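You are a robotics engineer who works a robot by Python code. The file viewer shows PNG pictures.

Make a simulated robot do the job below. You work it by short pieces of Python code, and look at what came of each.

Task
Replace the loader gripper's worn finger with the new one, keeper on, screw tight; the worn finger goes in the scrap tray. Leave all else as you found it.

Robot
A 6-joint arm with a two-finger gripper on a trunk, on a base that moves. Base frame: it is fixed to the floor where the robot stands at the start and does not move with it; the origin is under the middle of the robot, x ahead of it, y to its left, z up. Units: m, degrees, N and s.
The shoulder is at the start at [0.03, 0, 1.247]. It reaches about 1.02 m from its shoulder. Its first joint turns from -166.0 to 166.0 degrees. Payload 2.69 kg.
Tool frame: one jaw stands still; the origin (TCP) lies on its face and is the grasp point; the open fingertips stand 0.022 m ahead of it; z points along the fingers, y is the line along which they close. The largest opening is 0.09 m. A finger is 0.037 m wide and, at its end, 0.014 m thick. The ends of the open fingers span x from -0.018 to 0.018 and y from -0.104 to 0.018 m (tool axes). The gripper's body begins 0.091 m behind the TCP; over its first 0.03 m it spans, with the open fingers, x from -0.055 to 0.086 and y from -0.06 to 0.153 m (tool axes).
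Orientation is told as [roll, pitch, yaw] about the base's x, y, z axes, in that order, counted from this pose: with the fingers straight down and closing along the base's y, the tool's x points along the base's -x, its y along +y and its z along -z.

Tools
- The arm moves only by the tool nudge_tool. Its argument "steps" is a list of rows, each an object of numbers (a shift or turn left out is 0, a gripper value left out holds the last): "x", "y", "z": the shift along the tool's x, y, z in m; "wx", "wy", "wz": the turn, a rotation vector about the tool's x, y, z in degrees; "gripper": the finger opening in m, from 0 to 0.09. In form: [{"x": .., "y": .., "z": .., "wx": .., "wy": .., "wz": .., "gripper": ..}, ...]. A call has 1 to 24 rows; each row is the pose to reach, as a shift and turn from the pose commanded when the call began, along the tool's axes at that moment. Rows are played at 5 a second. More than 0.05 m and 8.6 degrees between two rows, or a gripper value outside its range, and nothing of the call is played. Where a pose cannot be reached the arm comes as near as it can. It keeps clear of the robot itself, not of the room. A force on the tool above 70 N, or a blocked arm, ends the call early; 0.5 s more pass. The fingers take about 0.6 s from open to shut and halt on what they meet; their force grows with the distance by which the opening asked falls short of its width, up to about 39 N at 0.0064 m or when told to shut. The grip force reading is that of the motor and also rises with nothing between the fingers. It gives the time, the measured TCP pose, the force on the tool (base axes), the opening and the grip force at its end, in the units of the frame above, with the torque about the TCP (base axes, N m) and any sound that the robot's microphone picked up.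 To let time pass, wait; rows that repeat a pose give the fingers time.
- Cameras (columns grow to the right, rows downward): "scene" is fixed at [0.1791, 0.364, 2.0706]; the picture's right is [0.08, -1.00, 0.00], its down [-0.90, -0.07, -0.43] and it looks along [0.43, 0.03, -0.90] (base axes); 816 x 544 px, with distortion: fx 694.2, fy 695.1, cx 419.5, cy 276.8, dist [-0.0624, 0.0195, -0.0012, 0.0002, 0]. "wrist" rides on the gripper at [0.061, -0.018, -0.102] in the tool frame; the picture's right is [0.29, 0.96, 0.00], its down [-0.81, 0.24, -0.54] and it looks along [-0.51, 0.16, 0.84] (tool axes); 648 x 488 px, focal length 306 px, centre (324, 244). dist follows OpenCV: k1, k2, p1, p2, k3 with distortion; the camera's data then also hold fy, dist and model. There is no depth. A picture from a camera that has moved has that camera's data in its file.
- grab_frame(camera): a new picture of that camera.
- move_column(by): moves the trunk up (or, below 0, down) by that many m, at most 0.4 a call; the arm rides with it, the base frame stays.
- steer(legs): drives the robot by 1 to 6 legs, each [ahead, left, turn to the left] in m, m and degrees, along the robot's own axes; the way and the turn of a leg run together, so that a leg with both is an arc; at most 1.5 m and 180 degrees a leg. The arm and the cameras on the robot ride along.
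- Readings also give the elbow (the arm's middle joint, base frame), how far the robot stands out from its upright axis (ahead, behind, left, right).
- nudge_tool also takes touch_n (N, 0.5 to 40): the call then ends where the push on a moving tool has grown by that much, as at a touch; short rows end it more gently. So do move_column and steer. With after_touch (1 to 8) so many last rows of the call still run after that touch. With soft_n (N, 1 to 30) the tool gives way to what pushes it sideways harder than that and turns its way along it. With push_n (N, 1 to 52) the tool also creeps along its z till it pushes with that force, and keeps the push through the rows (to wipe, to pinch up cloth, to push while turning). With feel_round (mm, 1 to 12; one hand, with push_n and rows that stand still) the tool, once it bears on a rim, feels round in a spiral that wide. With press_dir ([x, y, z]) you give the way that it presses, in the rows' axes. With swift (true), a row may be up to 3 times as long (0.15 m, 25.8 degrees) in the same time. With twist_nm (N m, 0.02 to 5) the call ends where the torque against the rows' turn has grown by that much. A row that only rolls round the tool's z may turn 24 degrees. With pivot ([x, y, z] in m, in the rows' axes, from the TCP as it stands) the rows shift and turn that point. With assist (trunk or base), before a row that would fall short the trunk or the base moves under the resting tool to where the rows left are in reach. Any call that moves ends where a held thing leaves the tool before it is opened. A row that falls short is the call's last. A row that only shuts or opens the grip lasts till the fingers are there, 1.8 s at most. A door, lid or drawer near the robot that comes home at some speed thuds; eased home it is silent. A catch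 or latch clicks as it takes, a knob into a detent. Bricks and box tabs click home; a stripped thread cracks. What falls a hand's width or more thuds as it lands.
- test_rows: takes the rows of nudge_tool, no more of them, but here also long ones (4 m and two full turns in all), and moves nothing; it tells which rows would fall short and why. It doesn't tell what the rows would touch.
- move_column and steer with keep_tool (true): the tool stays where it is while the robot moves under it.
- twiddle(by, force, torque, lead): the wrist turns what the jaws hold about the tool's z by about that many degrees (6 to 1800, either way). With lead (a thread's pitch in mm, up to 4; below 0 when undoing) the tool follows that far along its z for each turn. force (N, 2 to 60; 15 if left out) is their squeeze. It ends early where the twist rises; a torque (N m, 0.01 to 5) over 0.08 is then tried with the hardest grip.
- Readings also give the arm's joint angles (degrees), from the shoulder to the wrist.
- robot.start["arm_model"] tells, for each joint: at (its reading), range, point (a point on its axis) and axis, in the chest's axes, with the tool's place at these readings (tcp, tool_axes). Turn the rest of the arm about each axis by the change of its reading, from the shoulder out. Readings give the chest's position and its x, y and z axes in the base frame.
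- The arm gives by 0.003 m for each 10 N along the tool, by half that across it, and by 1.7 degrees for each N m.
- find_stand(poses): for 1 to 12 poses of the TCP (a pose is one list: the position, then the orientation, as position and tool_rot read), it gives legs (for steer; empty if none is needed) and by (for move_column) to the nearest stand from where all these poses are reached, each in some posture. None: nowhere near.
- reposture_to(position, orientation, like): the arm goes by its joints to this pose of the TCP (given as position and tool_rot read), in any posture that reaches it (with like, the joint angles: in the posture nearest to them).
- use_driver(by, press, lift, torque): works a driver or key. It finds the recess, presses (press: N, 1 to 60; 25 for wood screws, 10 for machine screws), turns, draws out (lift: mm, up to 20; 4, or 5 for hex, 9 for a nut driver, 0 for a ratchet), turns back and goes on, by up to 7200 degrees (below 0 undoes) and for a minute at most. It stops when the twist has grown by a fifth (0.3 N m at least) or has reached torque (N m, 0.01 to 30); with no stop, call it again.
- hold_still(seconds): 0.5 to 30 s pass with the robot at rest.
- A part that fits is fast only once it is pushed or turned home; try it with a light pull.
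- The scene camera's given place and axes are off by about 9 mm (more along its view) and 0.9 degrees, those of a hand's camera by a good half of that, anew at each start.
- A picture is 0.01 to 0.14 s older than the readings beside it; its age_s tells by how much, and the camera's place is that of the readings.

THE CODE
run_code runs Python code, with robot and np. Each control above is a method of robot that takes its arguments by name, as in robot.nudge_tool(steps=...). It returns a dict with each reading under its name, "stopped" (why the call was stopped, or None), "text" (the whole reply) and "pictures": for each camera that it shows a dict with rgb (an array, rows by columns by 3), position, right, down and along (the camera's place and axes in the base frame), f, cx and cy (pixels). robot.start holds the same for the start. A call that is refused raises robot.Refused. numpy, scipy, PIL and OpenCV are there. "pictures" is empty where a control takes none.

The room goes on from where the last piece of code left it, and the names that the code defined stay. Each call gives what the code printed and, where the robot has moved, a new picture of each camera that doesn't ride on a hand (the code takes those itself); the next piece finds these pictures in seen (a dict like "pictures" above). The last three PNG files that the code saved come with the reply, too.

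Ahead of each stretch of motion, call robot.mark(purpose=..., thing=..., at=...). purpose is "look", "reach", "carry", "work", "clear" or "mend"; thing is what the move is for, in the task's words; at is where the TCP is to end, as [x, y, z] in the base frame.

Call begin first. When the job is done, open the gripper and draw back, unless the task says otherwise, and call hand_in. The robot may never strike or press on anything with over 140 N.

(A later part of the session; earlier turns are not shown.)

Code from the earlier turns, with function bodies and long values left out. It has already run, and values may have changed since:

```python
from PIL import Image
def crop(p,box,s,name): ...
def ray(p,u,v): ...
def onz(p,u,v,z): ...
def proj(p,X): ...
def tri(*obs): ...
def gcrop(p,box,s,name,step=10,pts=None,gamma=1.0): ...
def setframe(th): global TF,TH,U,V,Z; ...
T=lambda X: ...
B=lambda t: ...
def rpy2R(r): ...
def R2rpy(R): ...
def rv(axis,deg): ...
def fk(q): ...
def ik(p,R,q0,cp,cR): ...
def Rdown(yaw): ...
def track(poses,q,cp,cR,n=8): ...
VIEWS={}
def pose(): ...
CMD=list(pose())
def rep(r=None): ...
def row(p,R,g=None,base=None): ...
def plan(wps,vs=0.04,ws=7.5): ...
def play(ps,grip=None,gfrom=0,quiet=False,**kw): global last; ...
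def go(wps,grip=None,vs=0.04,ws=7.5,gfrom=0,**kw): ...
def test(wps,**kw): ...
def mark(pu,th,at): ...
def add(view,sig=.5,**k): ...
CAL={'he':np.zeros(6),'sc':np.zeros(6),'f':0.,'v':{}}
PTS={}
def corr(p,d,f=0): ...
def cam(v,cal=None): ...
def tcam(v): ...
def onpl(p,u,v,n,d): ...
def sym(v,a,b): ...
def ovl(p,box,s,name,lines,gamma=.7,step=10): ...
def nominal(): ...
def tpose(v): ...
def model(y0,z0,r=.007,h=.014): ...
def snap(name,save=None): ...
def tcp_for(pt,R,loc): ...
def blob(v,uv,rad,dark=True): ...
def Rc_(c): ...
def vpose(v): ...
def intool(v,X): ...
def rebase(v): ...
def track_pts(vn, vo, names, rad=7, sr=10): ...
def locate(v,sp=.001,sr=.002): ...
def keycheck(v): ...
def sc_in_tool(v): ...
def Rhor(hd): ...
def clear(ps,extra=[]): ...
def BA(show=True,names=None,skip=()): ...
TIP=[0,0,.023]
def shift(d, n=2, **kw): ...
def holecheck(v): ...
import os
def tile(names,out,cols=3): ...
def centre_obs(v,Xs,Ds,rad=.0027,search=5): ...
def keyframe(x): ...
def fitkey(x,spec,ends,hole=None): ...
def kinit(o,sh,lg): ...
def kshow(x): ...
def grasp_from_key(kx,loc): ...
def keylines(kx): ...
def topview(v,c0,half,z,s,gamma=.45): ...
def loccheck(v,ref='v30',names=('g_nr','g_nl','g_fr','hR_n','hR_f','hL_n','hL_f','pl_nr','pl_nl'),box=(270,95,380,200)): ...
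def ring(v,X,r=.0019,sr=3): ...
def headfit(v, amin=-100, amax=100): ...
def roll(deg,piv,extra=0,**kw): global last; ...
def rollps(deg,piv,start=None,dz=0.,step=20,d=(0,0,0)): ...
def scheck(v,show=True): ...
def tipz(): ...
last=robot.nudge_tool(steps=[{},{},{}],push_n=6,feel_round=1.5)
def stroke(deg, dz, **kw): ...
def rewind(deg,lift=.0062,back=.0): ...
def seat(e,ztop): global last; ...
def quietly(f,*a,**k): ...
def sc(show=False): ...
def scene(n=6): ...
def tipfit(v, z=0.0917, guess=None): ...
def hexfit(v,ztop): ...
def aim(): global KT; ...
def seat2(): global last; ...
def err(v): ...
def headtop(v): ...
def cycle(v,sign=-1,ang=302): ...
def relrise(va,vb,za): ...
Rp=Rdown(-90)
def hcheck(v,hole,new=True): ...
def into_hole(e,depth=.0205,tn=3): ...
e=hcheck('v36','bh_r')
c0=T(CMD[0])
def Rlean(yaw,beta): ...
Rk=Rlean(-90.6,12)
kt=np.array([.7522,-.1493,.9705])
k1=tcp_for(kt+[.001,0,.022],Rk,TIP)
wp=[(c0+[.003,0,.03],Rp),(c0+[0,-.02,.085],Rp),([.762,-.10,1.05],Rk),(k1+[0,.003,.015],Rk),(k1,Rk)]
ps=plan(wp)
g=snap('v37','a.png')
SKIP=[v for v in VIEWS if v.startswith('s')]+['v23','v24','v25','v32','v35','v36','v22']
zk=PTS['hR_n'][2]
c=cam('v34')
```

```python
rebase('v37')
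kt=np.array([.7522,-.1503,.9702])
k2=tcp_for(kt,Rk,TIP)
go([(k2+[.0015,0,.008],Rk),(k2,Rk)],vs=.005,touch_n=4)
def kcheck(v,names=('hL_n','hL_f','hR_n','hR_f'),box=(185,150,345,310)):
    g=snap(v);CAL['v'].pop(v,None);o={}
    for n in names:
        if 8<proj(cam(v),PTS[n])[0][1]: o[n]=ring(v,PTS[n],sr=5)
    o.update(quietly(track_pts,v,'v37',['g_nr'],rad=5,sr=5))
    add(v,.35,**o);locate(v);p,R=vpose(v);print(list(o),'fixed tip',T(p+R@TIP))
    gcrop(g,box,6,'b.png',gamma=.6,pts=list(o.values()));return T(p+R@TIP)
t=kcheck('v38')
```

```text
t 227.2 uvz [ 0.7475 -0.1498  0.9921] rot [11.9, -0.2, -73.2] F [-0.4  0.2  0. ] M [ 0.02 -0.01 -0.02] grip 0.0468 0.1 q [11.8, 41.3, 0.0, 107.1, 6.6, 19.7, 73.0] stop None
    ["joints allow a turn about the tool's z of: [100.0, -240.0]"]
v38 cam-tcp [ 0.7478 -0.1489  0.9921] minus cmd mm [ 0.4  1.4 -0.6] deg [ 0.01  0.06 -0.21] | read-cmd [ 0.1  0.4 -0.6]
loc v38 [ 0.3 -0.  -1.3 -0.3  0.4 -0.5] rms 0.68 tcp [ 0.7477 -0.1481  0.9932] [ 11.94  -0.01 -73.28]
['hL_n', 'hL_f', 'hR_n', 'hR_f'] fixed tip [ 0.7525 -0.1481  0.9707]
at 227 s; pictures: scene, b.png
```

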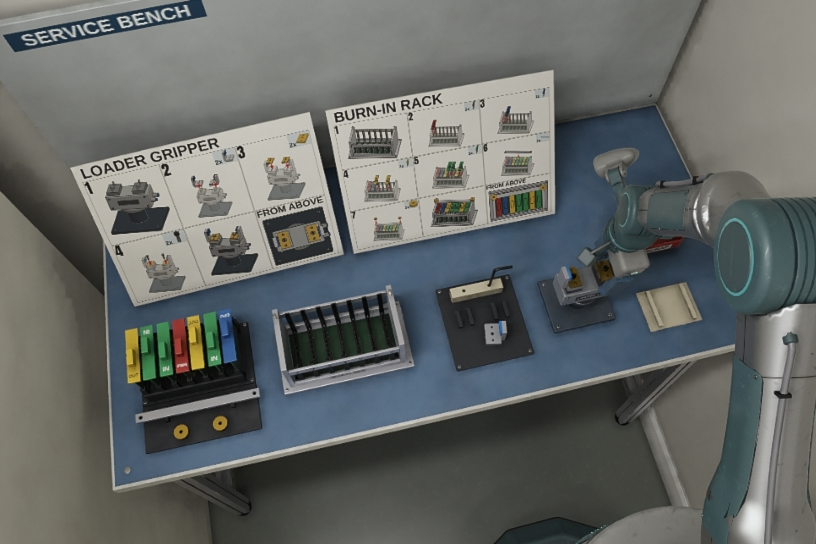

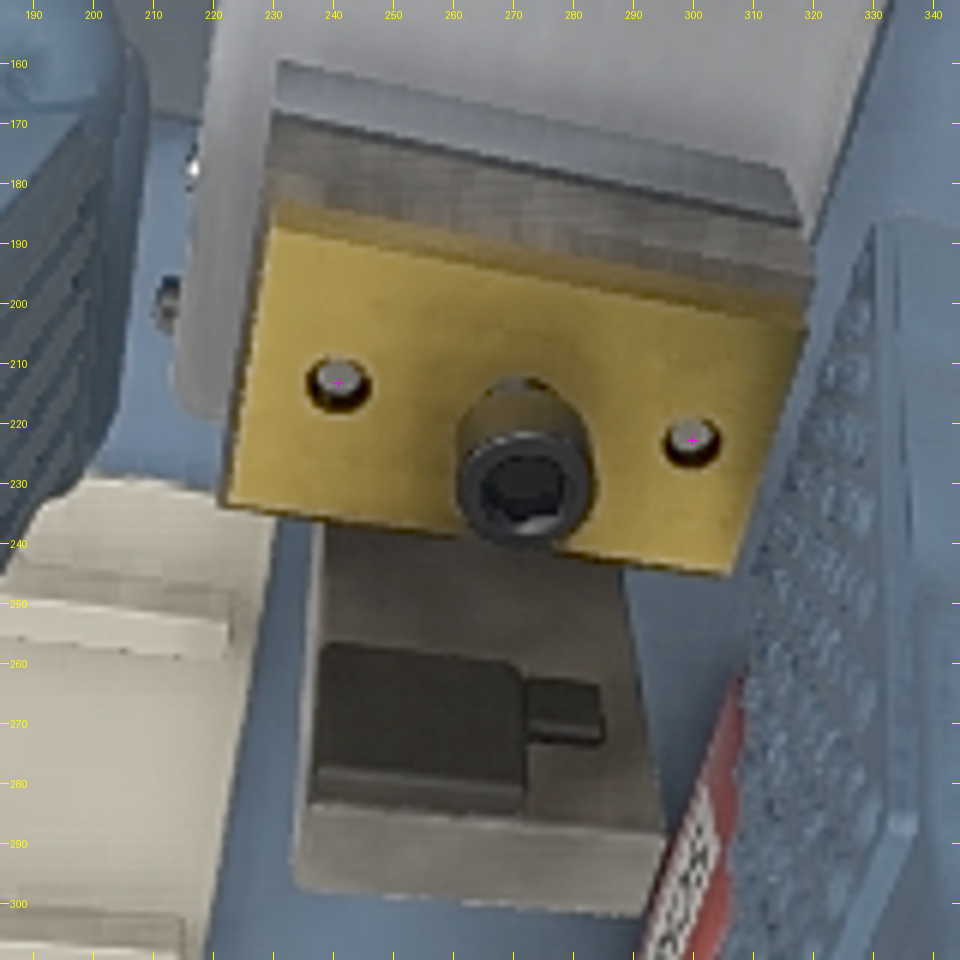

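```python
p1=CMD[0]+B([-.0012,-.001,-.0006])
play([(p1,Rk)]*5,grip=.034,gfrom=1)
t=kcheck('v39')
```

```text
t 228.5 uvz [ 0.7489 -0.1502  0.992 ] rot [11.8, 0.4, -73.2] F [0.4 1.  0.9] M [-0.    0.06 -0.05] grip 0.0366 15.7 q [12.1, 41.5, 0.0, 107.0, 8.0, 20.0, 71.4] stop None
    ['mean force: [-0.08, -0.54, 0.99]', "joints allow a turn about the tool's z of: [100.0, -240.0]"]
v39 cam-tcp [ 0.7457 -0.1494  0.9921] minus cmd mm [-0.5  1.8  0. ] deg [0.44 0.24 0.04] | read-cmd [ 2.7  1.1 -0.1]
loc v39 [ 1.1 -0.1  0.1  0.1 -1.   1.9] rms 0.93 tcp [ 0.7466 -0.1491  0.9922] [ 11.77   0.47 -73.18]
['hL_n', 'hL_f', 'hR_n', 'hR_f'] fixed tip [ 0.7513 -0.149   0.9697]
at 229 s; pictures: scene, b.png
```

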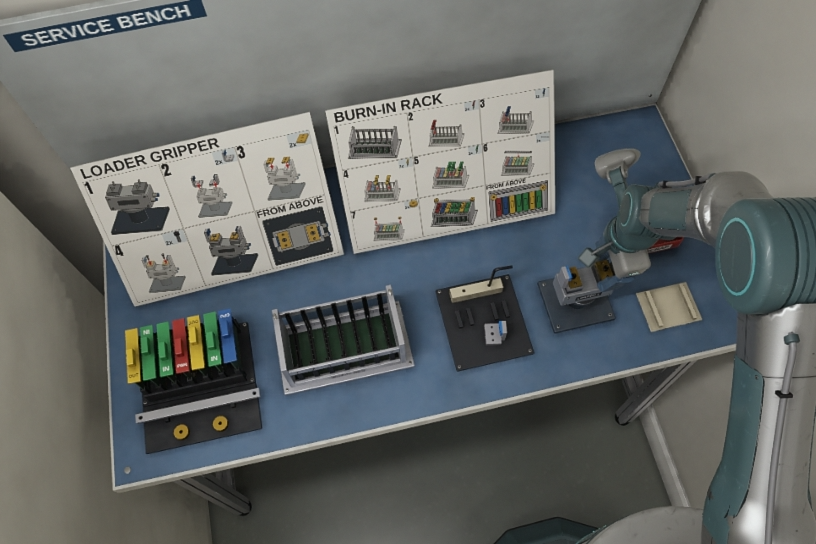

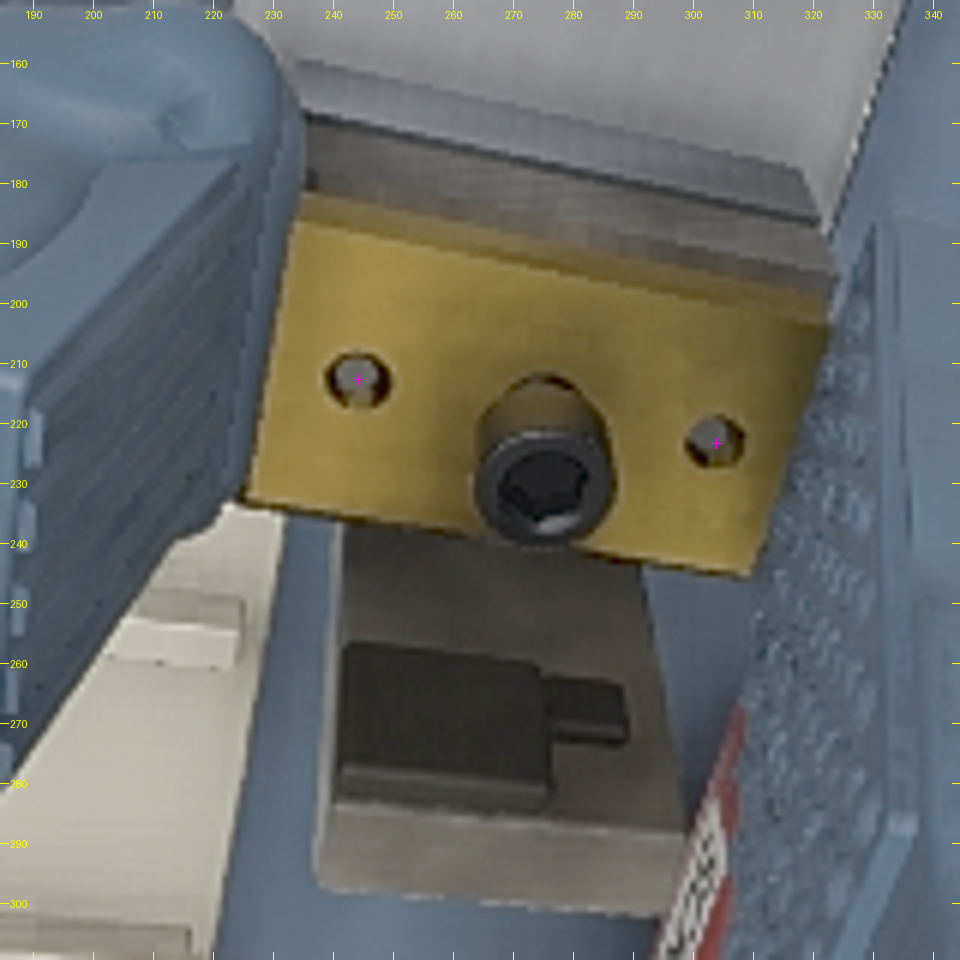

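```python
mark('carry','keeper',[.761,.1005,.887])
p0=CMD[0].copy()
play([(p0+Z*dz,Rk) for dz in(.0015,.003,.0045,.006,.008,.011,.014,.017)],touch_n=6)
t=kcheck('v40',names=('hL_n','hL_f'))
```

```text
t 230.5 uvz [ 0.7473 -0.1526  1.0079] rot [11.8, 0.5, -73.2] F [-0.5 -0.3 -0.9] M [0.01 0.02 0.01] grip 0.0366 15.0 q [12.3, 39.7, 0.0, 107.0, 7.6, 21.8, 71.7] stop None
    ["joints allow a turn about the tool's z of: [100.0, -240.0]"]
v40 cam-tcp [ 0.7474 -0.1515  1.008 ] minus cmd mm [ 1.2 -0.3 -1.1] deg [ 0.53  0.18 -0.05] | read-cmd [ 1.1 -1.3 -1.2]
loc v40 [ 0.3 -0.5 -0.6 -0.2 -0.1 -0.1] rms 0.22 tcp [ 0.7475 -0.1507  1.0082] [ 11.81   0.52 -73.15]
['hL_n', 'hL_f', 'g_nr'] fixed tip [ 0.7522 -0.1506  0.9857]
at 231 s; pictures: scene, b.png
```

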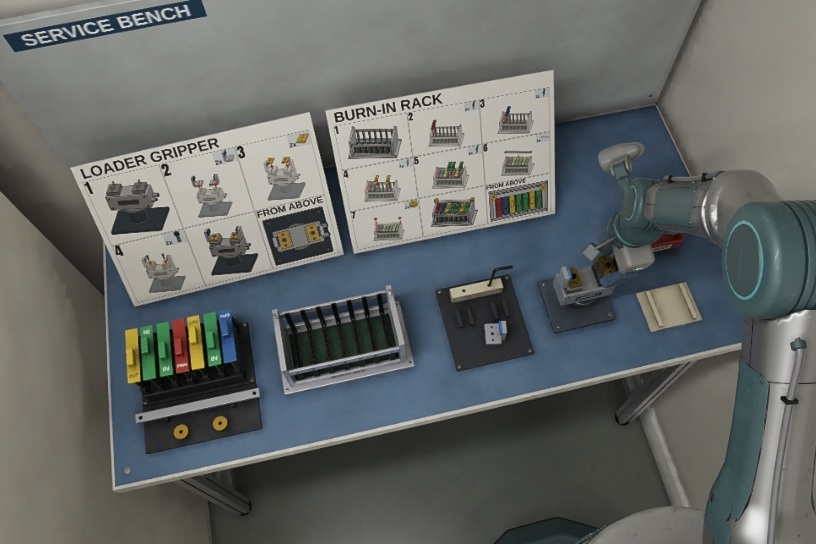

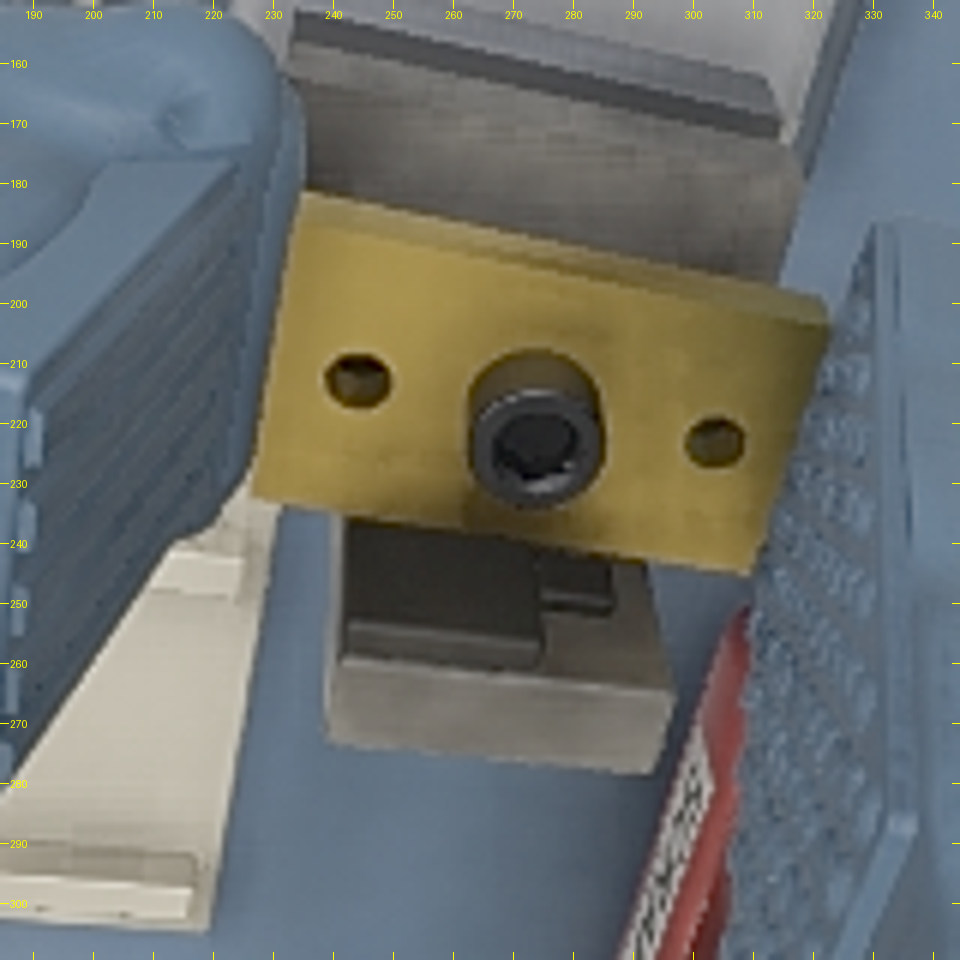

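```python
c=cam('v40')
pts=[PTS[n] for n in('b_nr','b_nl','b_fr','b_fl')]+[B(x) for x in([.7515,-.1399,.9603],[.7117,-.1391,.9603],[.7118,-.1382,.9533],[.7519,-.1406,.9683],[.7116,-.1401,.9683])]
gcrop(VIEWS['v40'],(215,135,335,290),7,'b.png',gamma=.6,pts=proj(c,pts))
gcrop(scene(),(580,240,640,295),14,'a.png',gamma=.6,step=5)
```

```text
at 231 s; pictures: b.png, a.png
```

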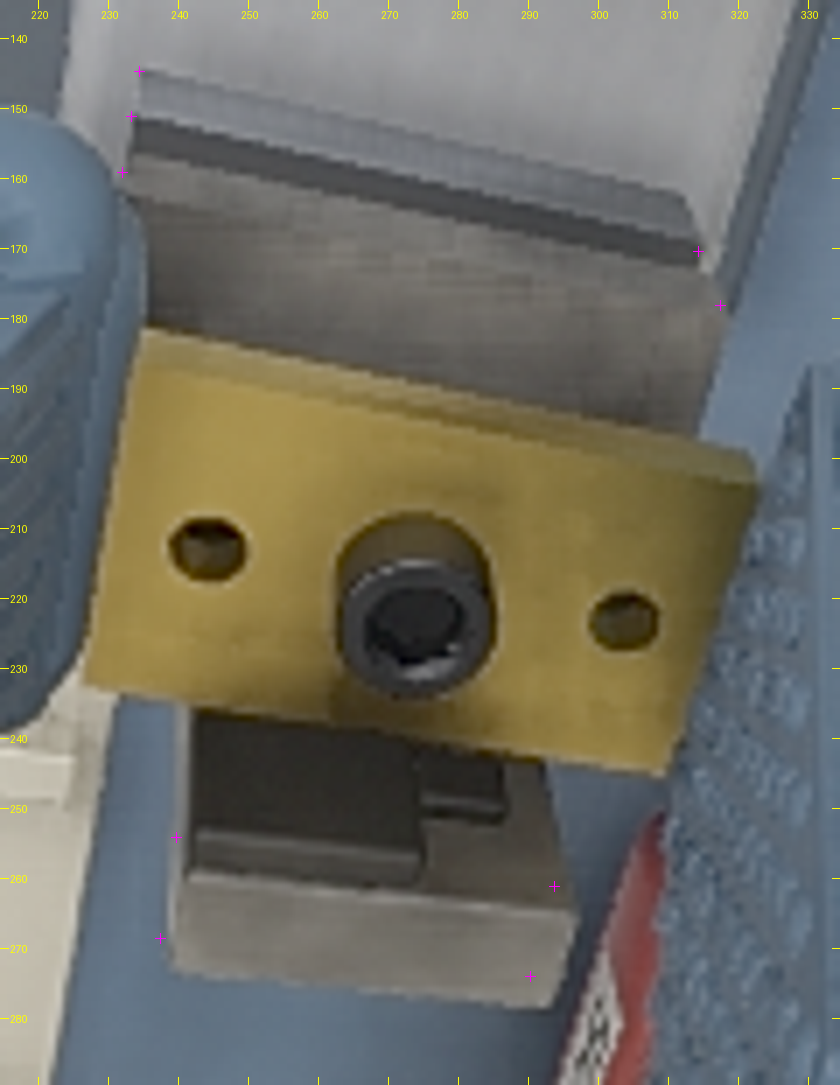

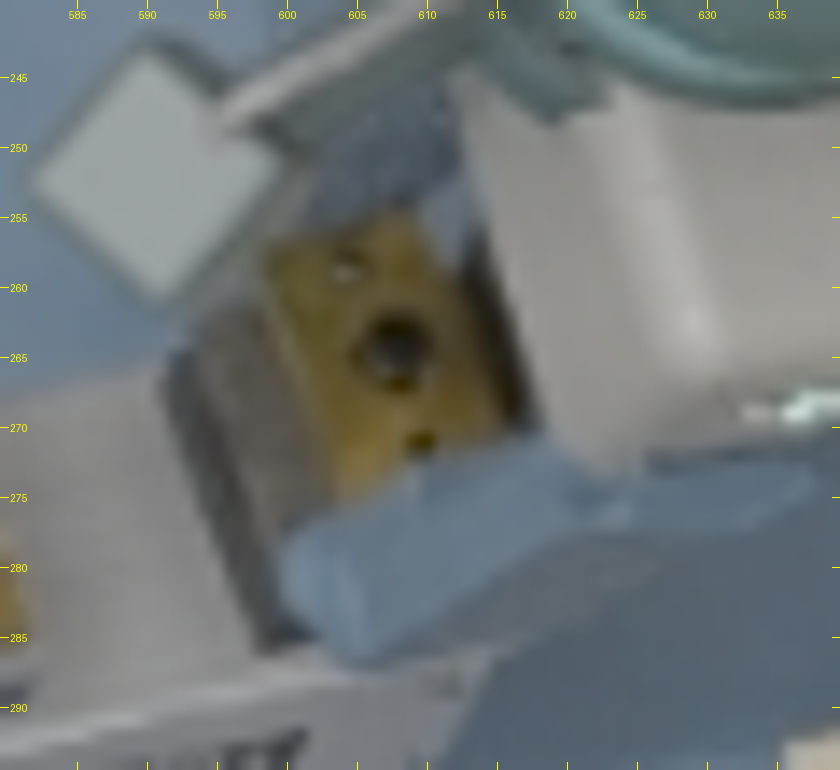

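```python
p0=CMD[0].copy()
mark('mend','keeper',T(p0)+[0,.004,.006])
play([(p0+B(d),Rk) for d in([-.0003,.0006,-.0015],[-.0006,.0016,-.0025],[-.0006,.0026,-.002],[-.0006,.003,.0],[-.0006,.0035,.003],[-.0006,.005,.007])],touch_n=4)
t=kcheck('v41',names=('hL_n','hL_f'))
gcrop(VIEWS['v41'],(215,135,335,290),7,'b.png',gamma=.6,pts=proj(cam('v41'),pts))
```

```text
t 232.1 uvz [ 0.7456 -0.1461  1.0148] rot [11.9, 0.4, -73.2] F [-0.4  0.8 -0.5] M [ 0.02 -0.01  0.02] grip 0.0366 15.5 q [11.7, 38.8, 0.0, 107.6, 7.1, 22.0, 72.8] stop None
    ["joints allow a turn about the tool's z of: [100.0, -240.0]"]
v41 cam-tcp [ 0.7452 -0.1446  1.0151] minus cmd mm [-0.5  1.6 -1. ] deg [ 0.39  0.04 -0.07] | read-cmd [-0.   0.2 -1.3]
loc v41 [ 0.5 -0.4  0.2  0.1  0.   0.4] rms 0.38 tcp [ 0.7456 -0.1443  1.0149] [ 11.97   0.4  -73.19]
['hL_n', 'hL_f'] fixed tip [ 0.7504 -0.1442  0.9924]
at 232 s; pictures: scene, b.png
```

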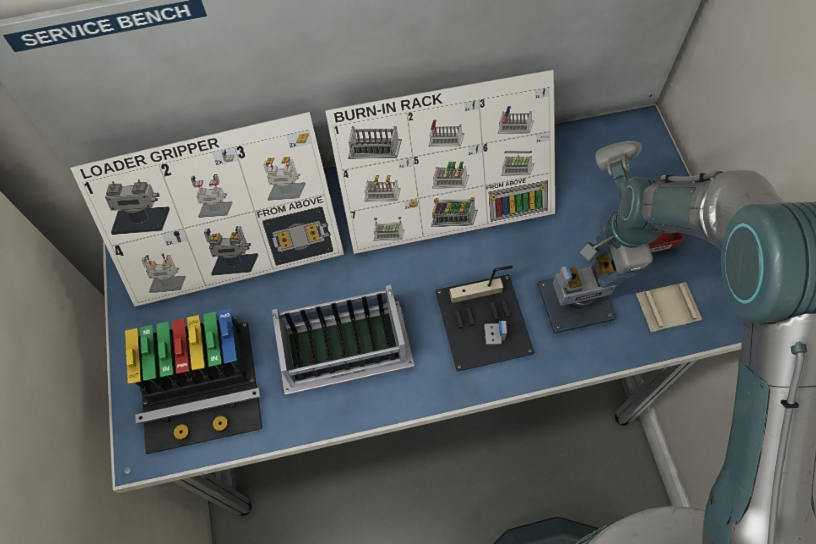

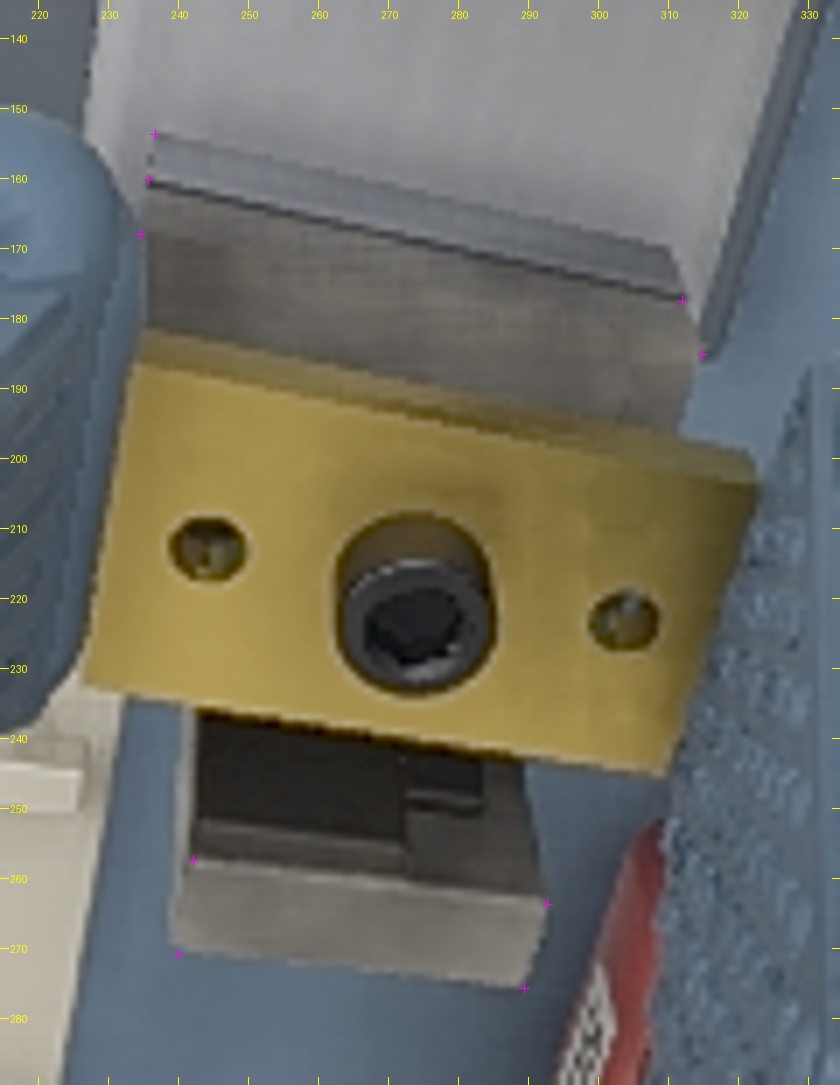

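```python
SC0=T((PTS['hR_n']+PTS['hR_f'])/2)
KC=intool('v39',B(SC0));Rk39=vpose('v39')[1];print(KC)
rebase('v41');c0=T(CMD[0])
RAIL=np.array([.746,.0965,.868])
d1=tcp_for(RAIL+[0,0,.014],Rk39,KC)
wp=[(c0+[0,.008,.03],Rk39),([.75,-.09,1.068],Rk39),([.757,.03,1.05],Rk39),(d1+[0,-.004,.07],Rk39),(d1,Rk39)]
ps=plan(wp,vs=.032);clear(ps[3:],[(KC+[0,0,.012],.012)])
mark('carry','keeper',d1-[0,0,.014])
play(ps)
def pcheck(v,box=(150,130,400,330)):
    g=snap(v);CAL['v'].pop(v,None);gcrop(g,box,5,'b.png',gamma=.5,pts=proj(cam(v),[B([u_,v_,.863]) for u_ in(.7286,.763) for v_ in(.082,.089,.104,.111)]+[PTS[n] for n in('f_c','f_n','f_f','pl_fl','pl_nl')]))
    p,R=vpose(v);print('keeper',T(p+R@KC))
pcheck('v42',(60,100,480,380))
```

```text
[-0.0043 -0.0185  0.0154]
{'loader': np.float64(0.025), 'rack': np.float64(0.032), 'newf': np.float64(0.022), 'wall': np.float64(0.343), 'poster': np.float64(0.023), 'tray': np.float64(0.235)}
t 236.0 uvz [0.7611 0.0966 0.9003] rot [11.9, 0.3, -73.2] F [ 0.5 -1.   0.4] M [ 0.01 -0.   -0.02] grip 0.0366 15.0 q [-14.5, 53.6, 0.0, 100.7, -11.7, 14.2, 116.4] stop None
    ["joints allow a turn about the tool's z of: [50.0, -290.0]"]
v42 cam-tcp [0.7621 0.0994 0.8998] minus cmd mm [ 1.1 -1.1 -1.1] deg [-0.24 -0.15 -0.  ] | read-cmd [ 0.  -3.9 -0.6]
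keeper [0.7471 0.0954 0.8809]
at 236 s; pictures: scene
```

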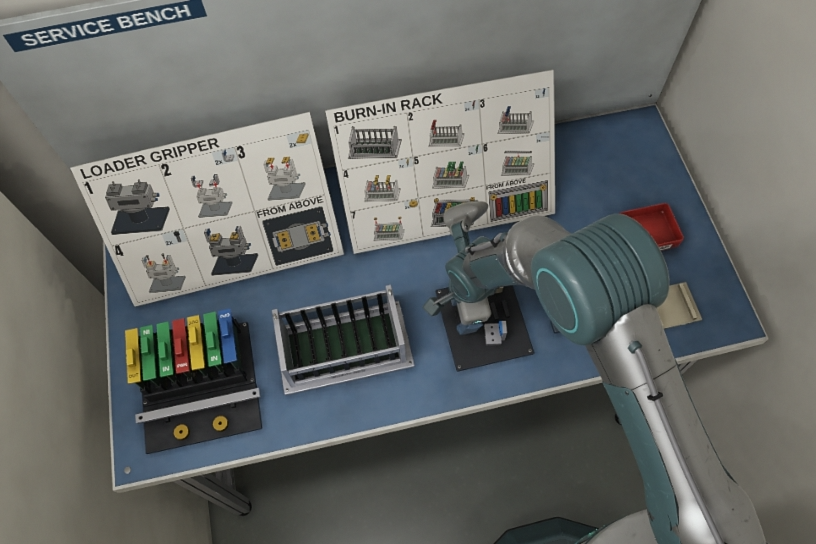

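```python
def pview(v,box=(150,140,370,320),s=5):
    gcrop(VIEWS[v],box,s,'b.png',gamma=.5,pts=proj(cam(v),[B([u_,v_,.863]) for u_ in(.7286,.763) for v_ in(.082,.089,.104,.111)]+[PTS[n] for n in('f_c','f_n','f_f','pl_fl','pl_nl')]))
pview('v42')
```

```text
at 236 s; pictures: b.png
```

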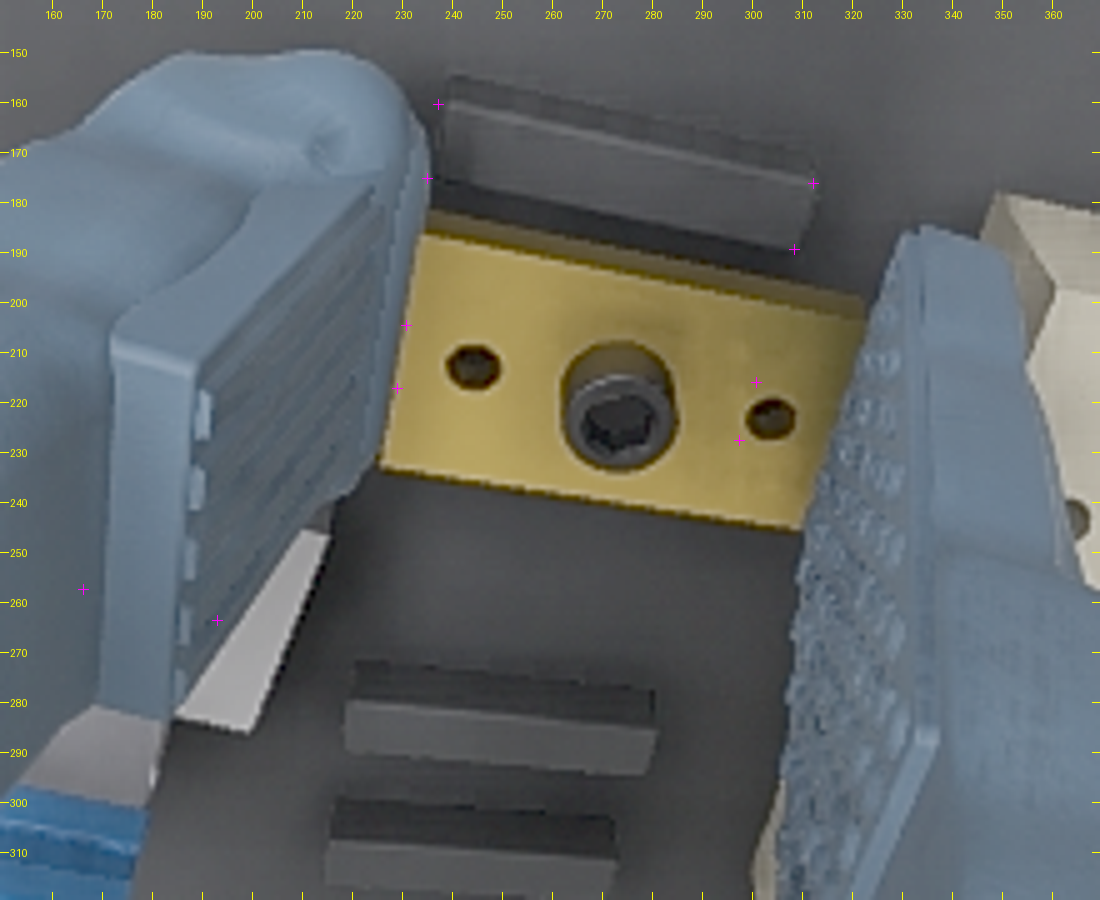

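```python
p0=CMD[0]+B([-.0007,.001,0]);Ra=CMD[1]
play([(p0-Z*dz,Ra) for dz in(.003,.007,.010,.012,.0133,.0146,.016)],touch_n=3)
g=snap('v43');pview('v43');Image.open('b.png').save('a.png');os.remove('b.png')
p,R=vpose('v43');print('keeper',T(p+R@KC))
if last['stopped'] and T(p+R@KC)[2]<.8705:
    mark('clear','keeper',T(CMD[0])+[0,0,.03])
    play([tuple(CMD)]*2+[(CMD[0]+B([.0015,0,.001]),Ra)],grip=.044)
    g=snap('v44');pview('v44')
```

```text
t 237.8 uvz [0.7594 0.099  0.8881] rot [11.8, 0.3, -73.3] F [ 0.1 -0.3  0.3] M [ 0.03  0.01 -0.01] grip 0.0366 15.4 q [-14.6, 55.2, 0.0, 100.3, -12.6, 13.2, 117.5] stop stopped in row 7: the force on the tool changed by as much as was asked; the commanded pose now lies on the row's line, as far along as the tool got
    ["joints allow a turn about the tool's z of: [50.0, -290.0]", "stopped in row 7: the force on the tool changed by as much as was asked; the commanded pose now lies on the row's line, as far along as the tool got"]
v43 cam-tcp [0.7598 0.1002 0.8865] minus cmd mm [ 0.4  1.2 -1.6] deg [-0.02 -0.06  0.05] | read-cmd [0. 0. 0.]
keeper [0.7448 0.0962 0.8676]
t 239.0 uvz [0.7616 0.0979 0.8884] rot [11.7, 0.2, -73.3] F [-0.6 -0.9  0.2] M [ 0.03 -0.02  0.  ] grip 0.0438 0.0 q [-14.6, 55.2, 0.0, 99.9, -12.4, 13.6, 117.2] stop None
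    ["joints allow a turn about the tool's z of: [60.0, -290.0]"]
v44 cam-tcp [0.7607 0.101  0.8886] minus cmd mm [-0.3  1.9 -0.5] deg [-0.22  0.02  0.  ] | read-cmd [ 0.7 -1.1 -0.7]
at 239 s; pictures: scene, a.png, b.png
```

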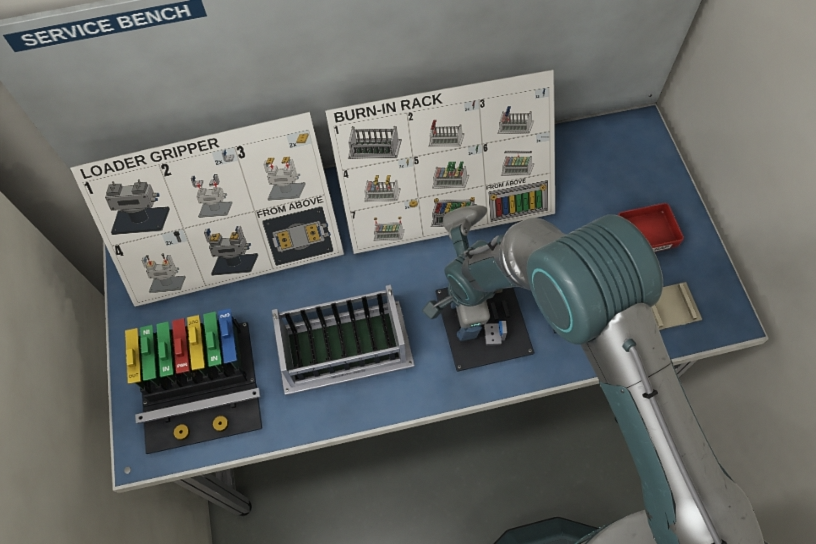

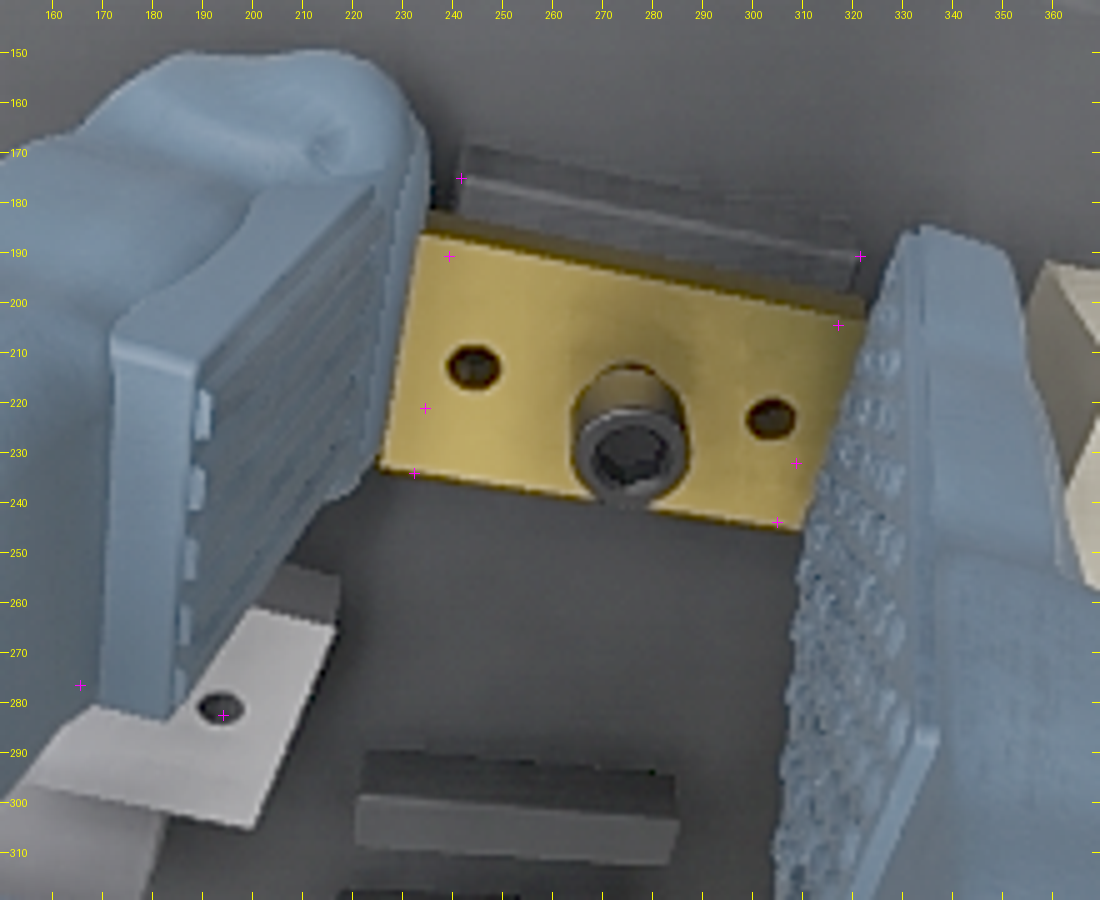

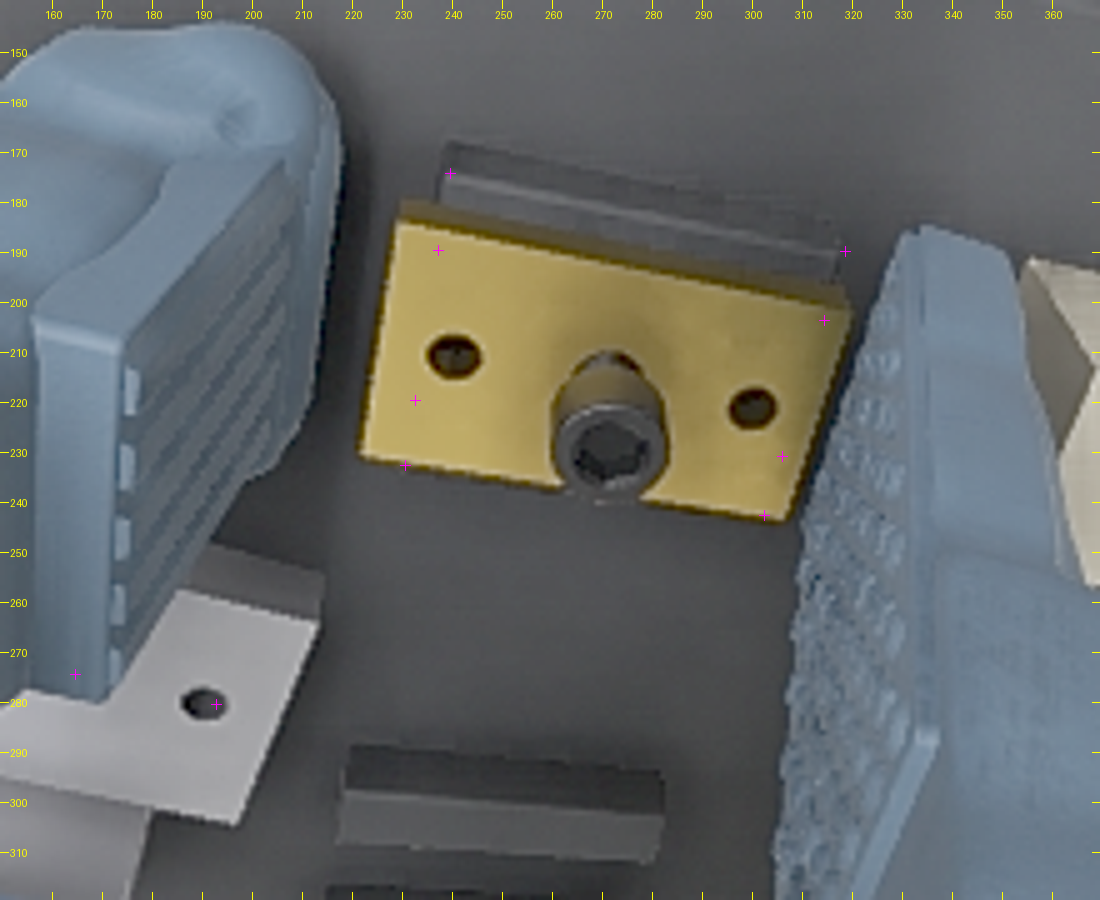

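```python
rebase('v44');c0=T(CMD[0]);Ra=CMD[1]
Rf=Rdown(-90.5);w1=np.array([.7455,-.172,1.0])
wp=[(c0+[0,0,.025],Ra),(c0+[-.005,-.004,.10],Ra),([.752,.02,1.045],Rf),([.748,-.12,1.06],Rf),(w1+[.002,.002,.035],Rf),(w1+[.002,0,.015],Rf),(w1,Rf)]
ps=plan(wp,vs=.04);clear(ps[2:-3],[((0,-.04,.01),.018)])
mark('reach','worn finger',w1)
play(ps,grip=.036,gfrom=3)
t=kcheck('v45',names=('hL_n','hL_f'),box=(200,110,360,290))
```

```text
{'loader': np.float64(0.03), 'rack': np.float64(0.09), 'newf': np.float64(0.06), 'wall': np.float64(0.297), 'poster': np.float64(0.036), 'tray': np.float64(0.206)}
t 242.6 uvz [ 0.7512 -0.1741  0.9987] rot [0.1, -0.1, -72.8] F [ 1.1  0.4 -0.1] M [ 0.   -0.03  0.01] grip 0.036 0.0 q [13.2, 45.4, 0.0, 95.2, 0.0, 39.1, 77.2] stop None
    ["joints allow a turn about the tool's z of: [90.0, -250.0]"]
v45 cam-tcp [ 0.7525 -0.1738  1.0012] minus cmd mm [ 7.  -1.8  1.2] deg [ 0.05 -0.09  0.19] | read-cmd [ 5.7 -2.1 -1.3]
loc v45 [ 0.7 -0.7 -0.1  0.6  0.6  0.4] rms 0.18 tcp [ 0.7531 -0.1729  1.0008] [  0.12   0.1  -72.81]
['g_nr'] fixed tip [ 0.7532 -0.1728  0.9778]
at 243 s; pictures: scene, b.png
```

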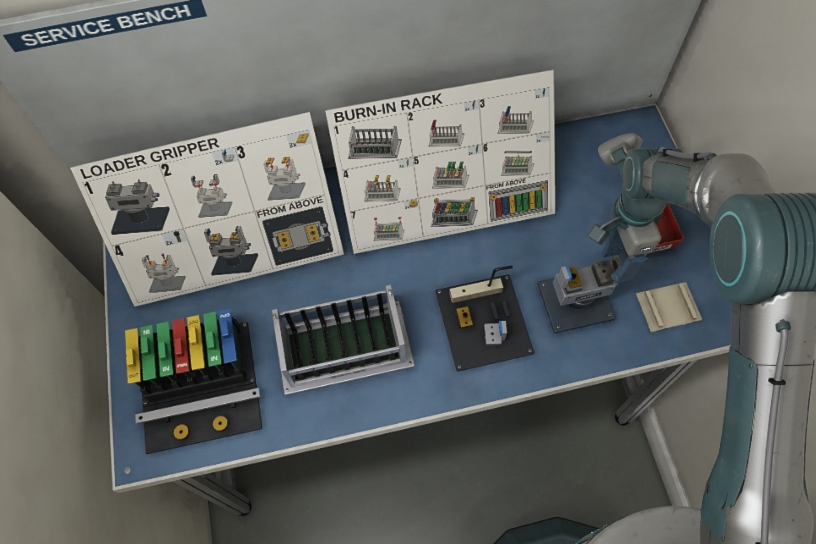

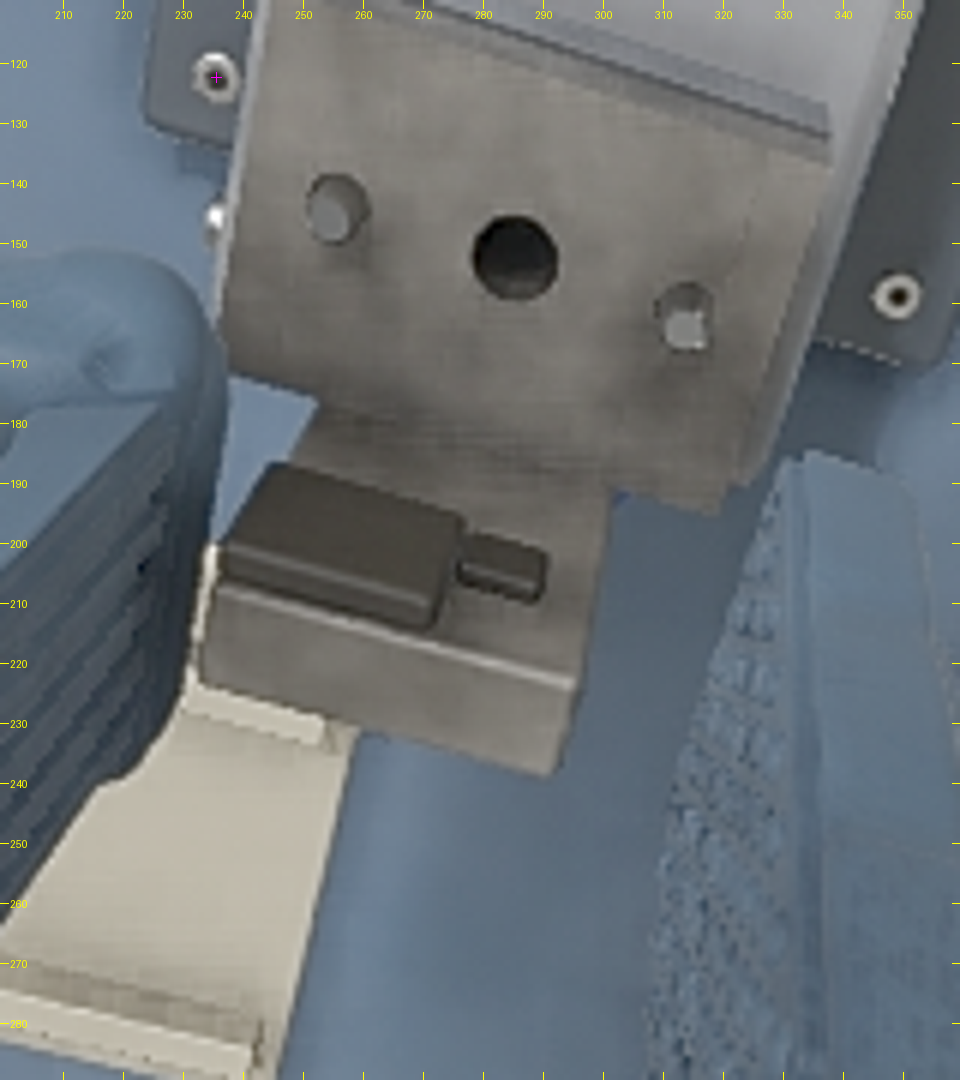

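```python
add('v45',g_fr=(349.1,158.8),b_nl=(235.6,207),b_fl=(296.3,222.8),b_fr=(291.7,239),b_nr=(233,222.8));locate('v45')
c=cam('v45')
print('hole',T(onz(c,285.3,152.3,.9683)),'pin tops',[T(onz(c,254.7,146,z)) for z in(.971,.972)],[T(onz(c,313.8,164.5,z)) for z in(.971,.972)])
rebase('v45')
w2=np.array([.7438,-.172,.9995])
ps=plan([(w2,Rf)],vs=.006)
play(ps+[ps[-1]]*4,grip=.0195,gfrom=len(ps))
def fcheck(v):
    g=snap(v);CAL['v'].pop(v,None);o=quietly(track_pts,v,'v45',['g_nr','g_fr'],rad=5,sr=8);add(v,**o);locate(v)
    gcrop(g,(200,90,370,280),5.5,'b.png',gamma=.6,pts=list(o.values()))
fcheck('v46')
```

```text
loc v45 [ 0.4 -0.7  0.   0.8  1.3  0.6] rms 0.65 tcp [ 0.7529 -0.1729  1.0007] [  0.16   0.11 -72.8 ]
hole [ 0.7316 -0.153   0.9683] pin tops [array([ 0.7186, -0.1534,  0.971 ]), array([ 0.7187, -0.1531,  0.972 ])] [array([ 0.745 , -0.1537,  0.971 ]), array([ 0.7449, -0.1534,  0.972 ])]
t 244.9 uvz [ 0.7426 -0.1733  0.9986] rot [0.1, 0.2, -73.1] F [ 4.4  0.2 -0.6] M [-0.02 -0.16  0.  ] grip 0.0229 21.4 q [13.4, 44.4, 0.0, 97.7, 0.3, 37.5, 76.9] stop None
    ['mean force: [3.2, 1.33, -0.15]', "joints allow a turn about the tool's z of: [90.0, -250.0]"]
v46 cam-tcp [ 0.7426 -0.1728  0.9995] minus cmd mm [-1.2 -0.8 -0. ] deg [ 0.2  -0.24  0.05] | read-cmd [-1.2 -1.3 -0.9]
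loc v46 [-0.1 -0.6 -0.2  0.6 -0.2  0.1] rms 0.15 tcp [ 0.7423 -0.1721  0.9993] [  0.23   0.24 -72.96]
at 245 s; pictures: scene, b.png
```

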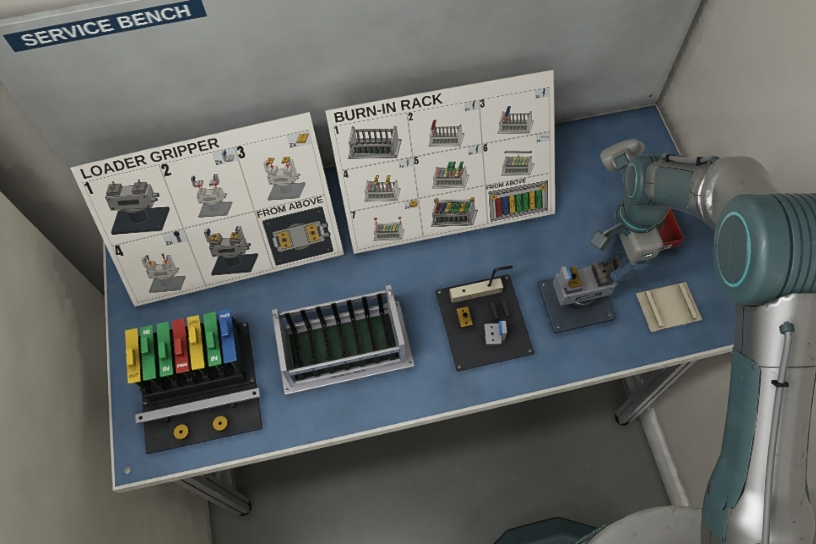

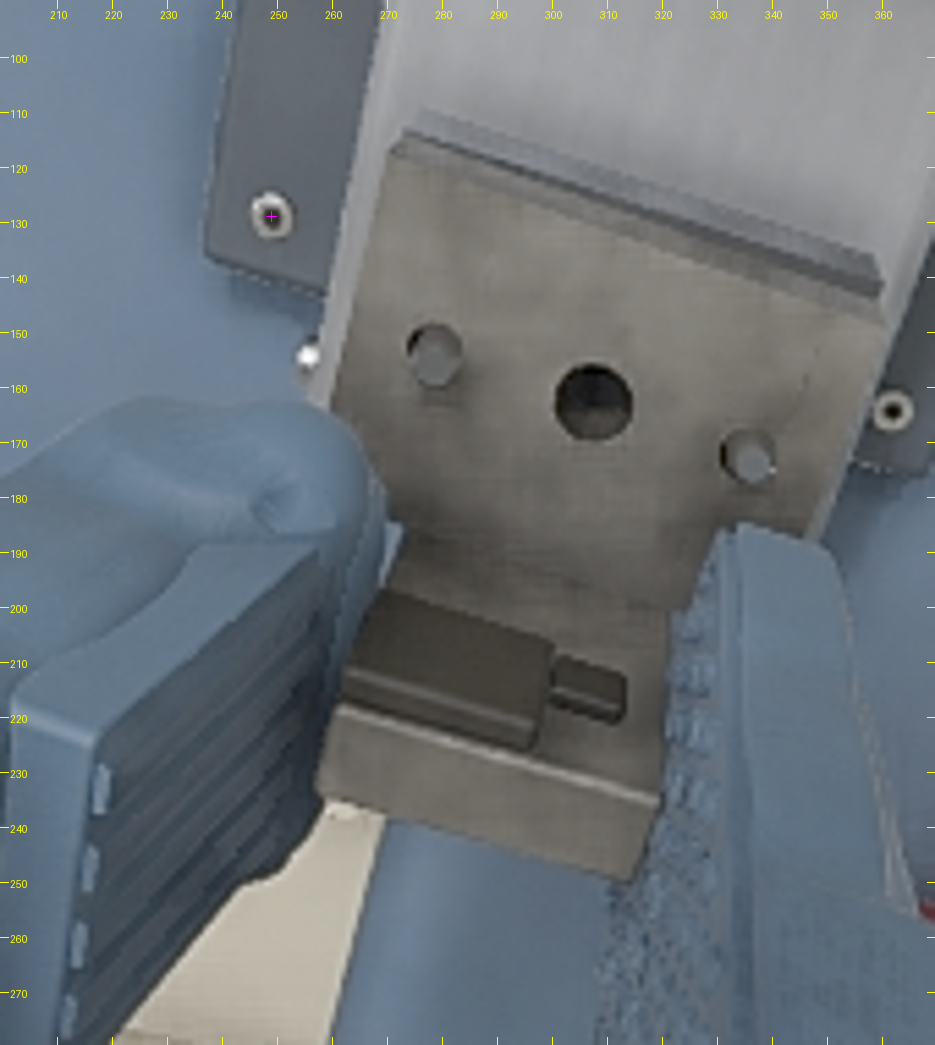

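```python
mark('carry','worn finger',[.85,-.32,.895])
p0=CMD[0]+B([.0013,0,0])
play([(p0+Z*dz,Rf) for dz in(.0005,.003,.006,.009,.012,.016,.02)],touch_n=10)
if not last['stopped']:
    go([(T(CMD[0])+[.006,-.032,.006],Rf)],vs=.02)
fcheck('v47')
Image.fromarray(VIEWS['v47']['rgb']).resize((1296,976),Image.BICUBIC).save('a.png')
gcrop(VIEWS['v47'],(250,30,370,130),9,'b.png',step=5,gamma=.7,pts=proj(cam('v47'),[PTS['hR_n']-Z*.001,PTS['hR_f']-Z*.001]))
```

```text
t 246.8 uvz [ 0.7397 -0.1737  1.0145] rot [-0.2, 0.2, -73.0] F [-0.7 -0.1 -0.3] M [-0.01  0.04  0.  ] grip 0.0229 21.8 q [13.4, 42.7, 0.0, 97.6, 0.2, 39.7, 77.1] stop None
    ["joints allow a turn about the tool's z of: [90.0, -250.0]"]
t 248.0 uvz [ 0.7457 -0.2055  1.0242] rot [-0.2, 0.2, -73.0] F [-0.   0.3  0. ] M [ 0.    0.   -0.03] grip 0.0229 21.0 q [16.3, 43.3, 0.0, 94.6, 0.2, 42.1, 74.2] stop None
    ["joints allow a turn about the tool's z of: [90.0, -240.0]"]
v47 cam-tcp [ 0.746  -0.2046  1.0241] minus cmd mm [-5.1 -0.6 -1.4] deg [ 0.33  0.11 -0.04] | read-cmd [-5.4 -1.5 -1.3]
loc v47 [-0.1 -0.1  0.2 -0.  -0.1 -0. ] rms 0.17 tcp [ 0.7459 -0.2047  1.0239] [ -0.12   0.33 -73.05]
at 248 s; pictures: scene, a.png, b.png
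```

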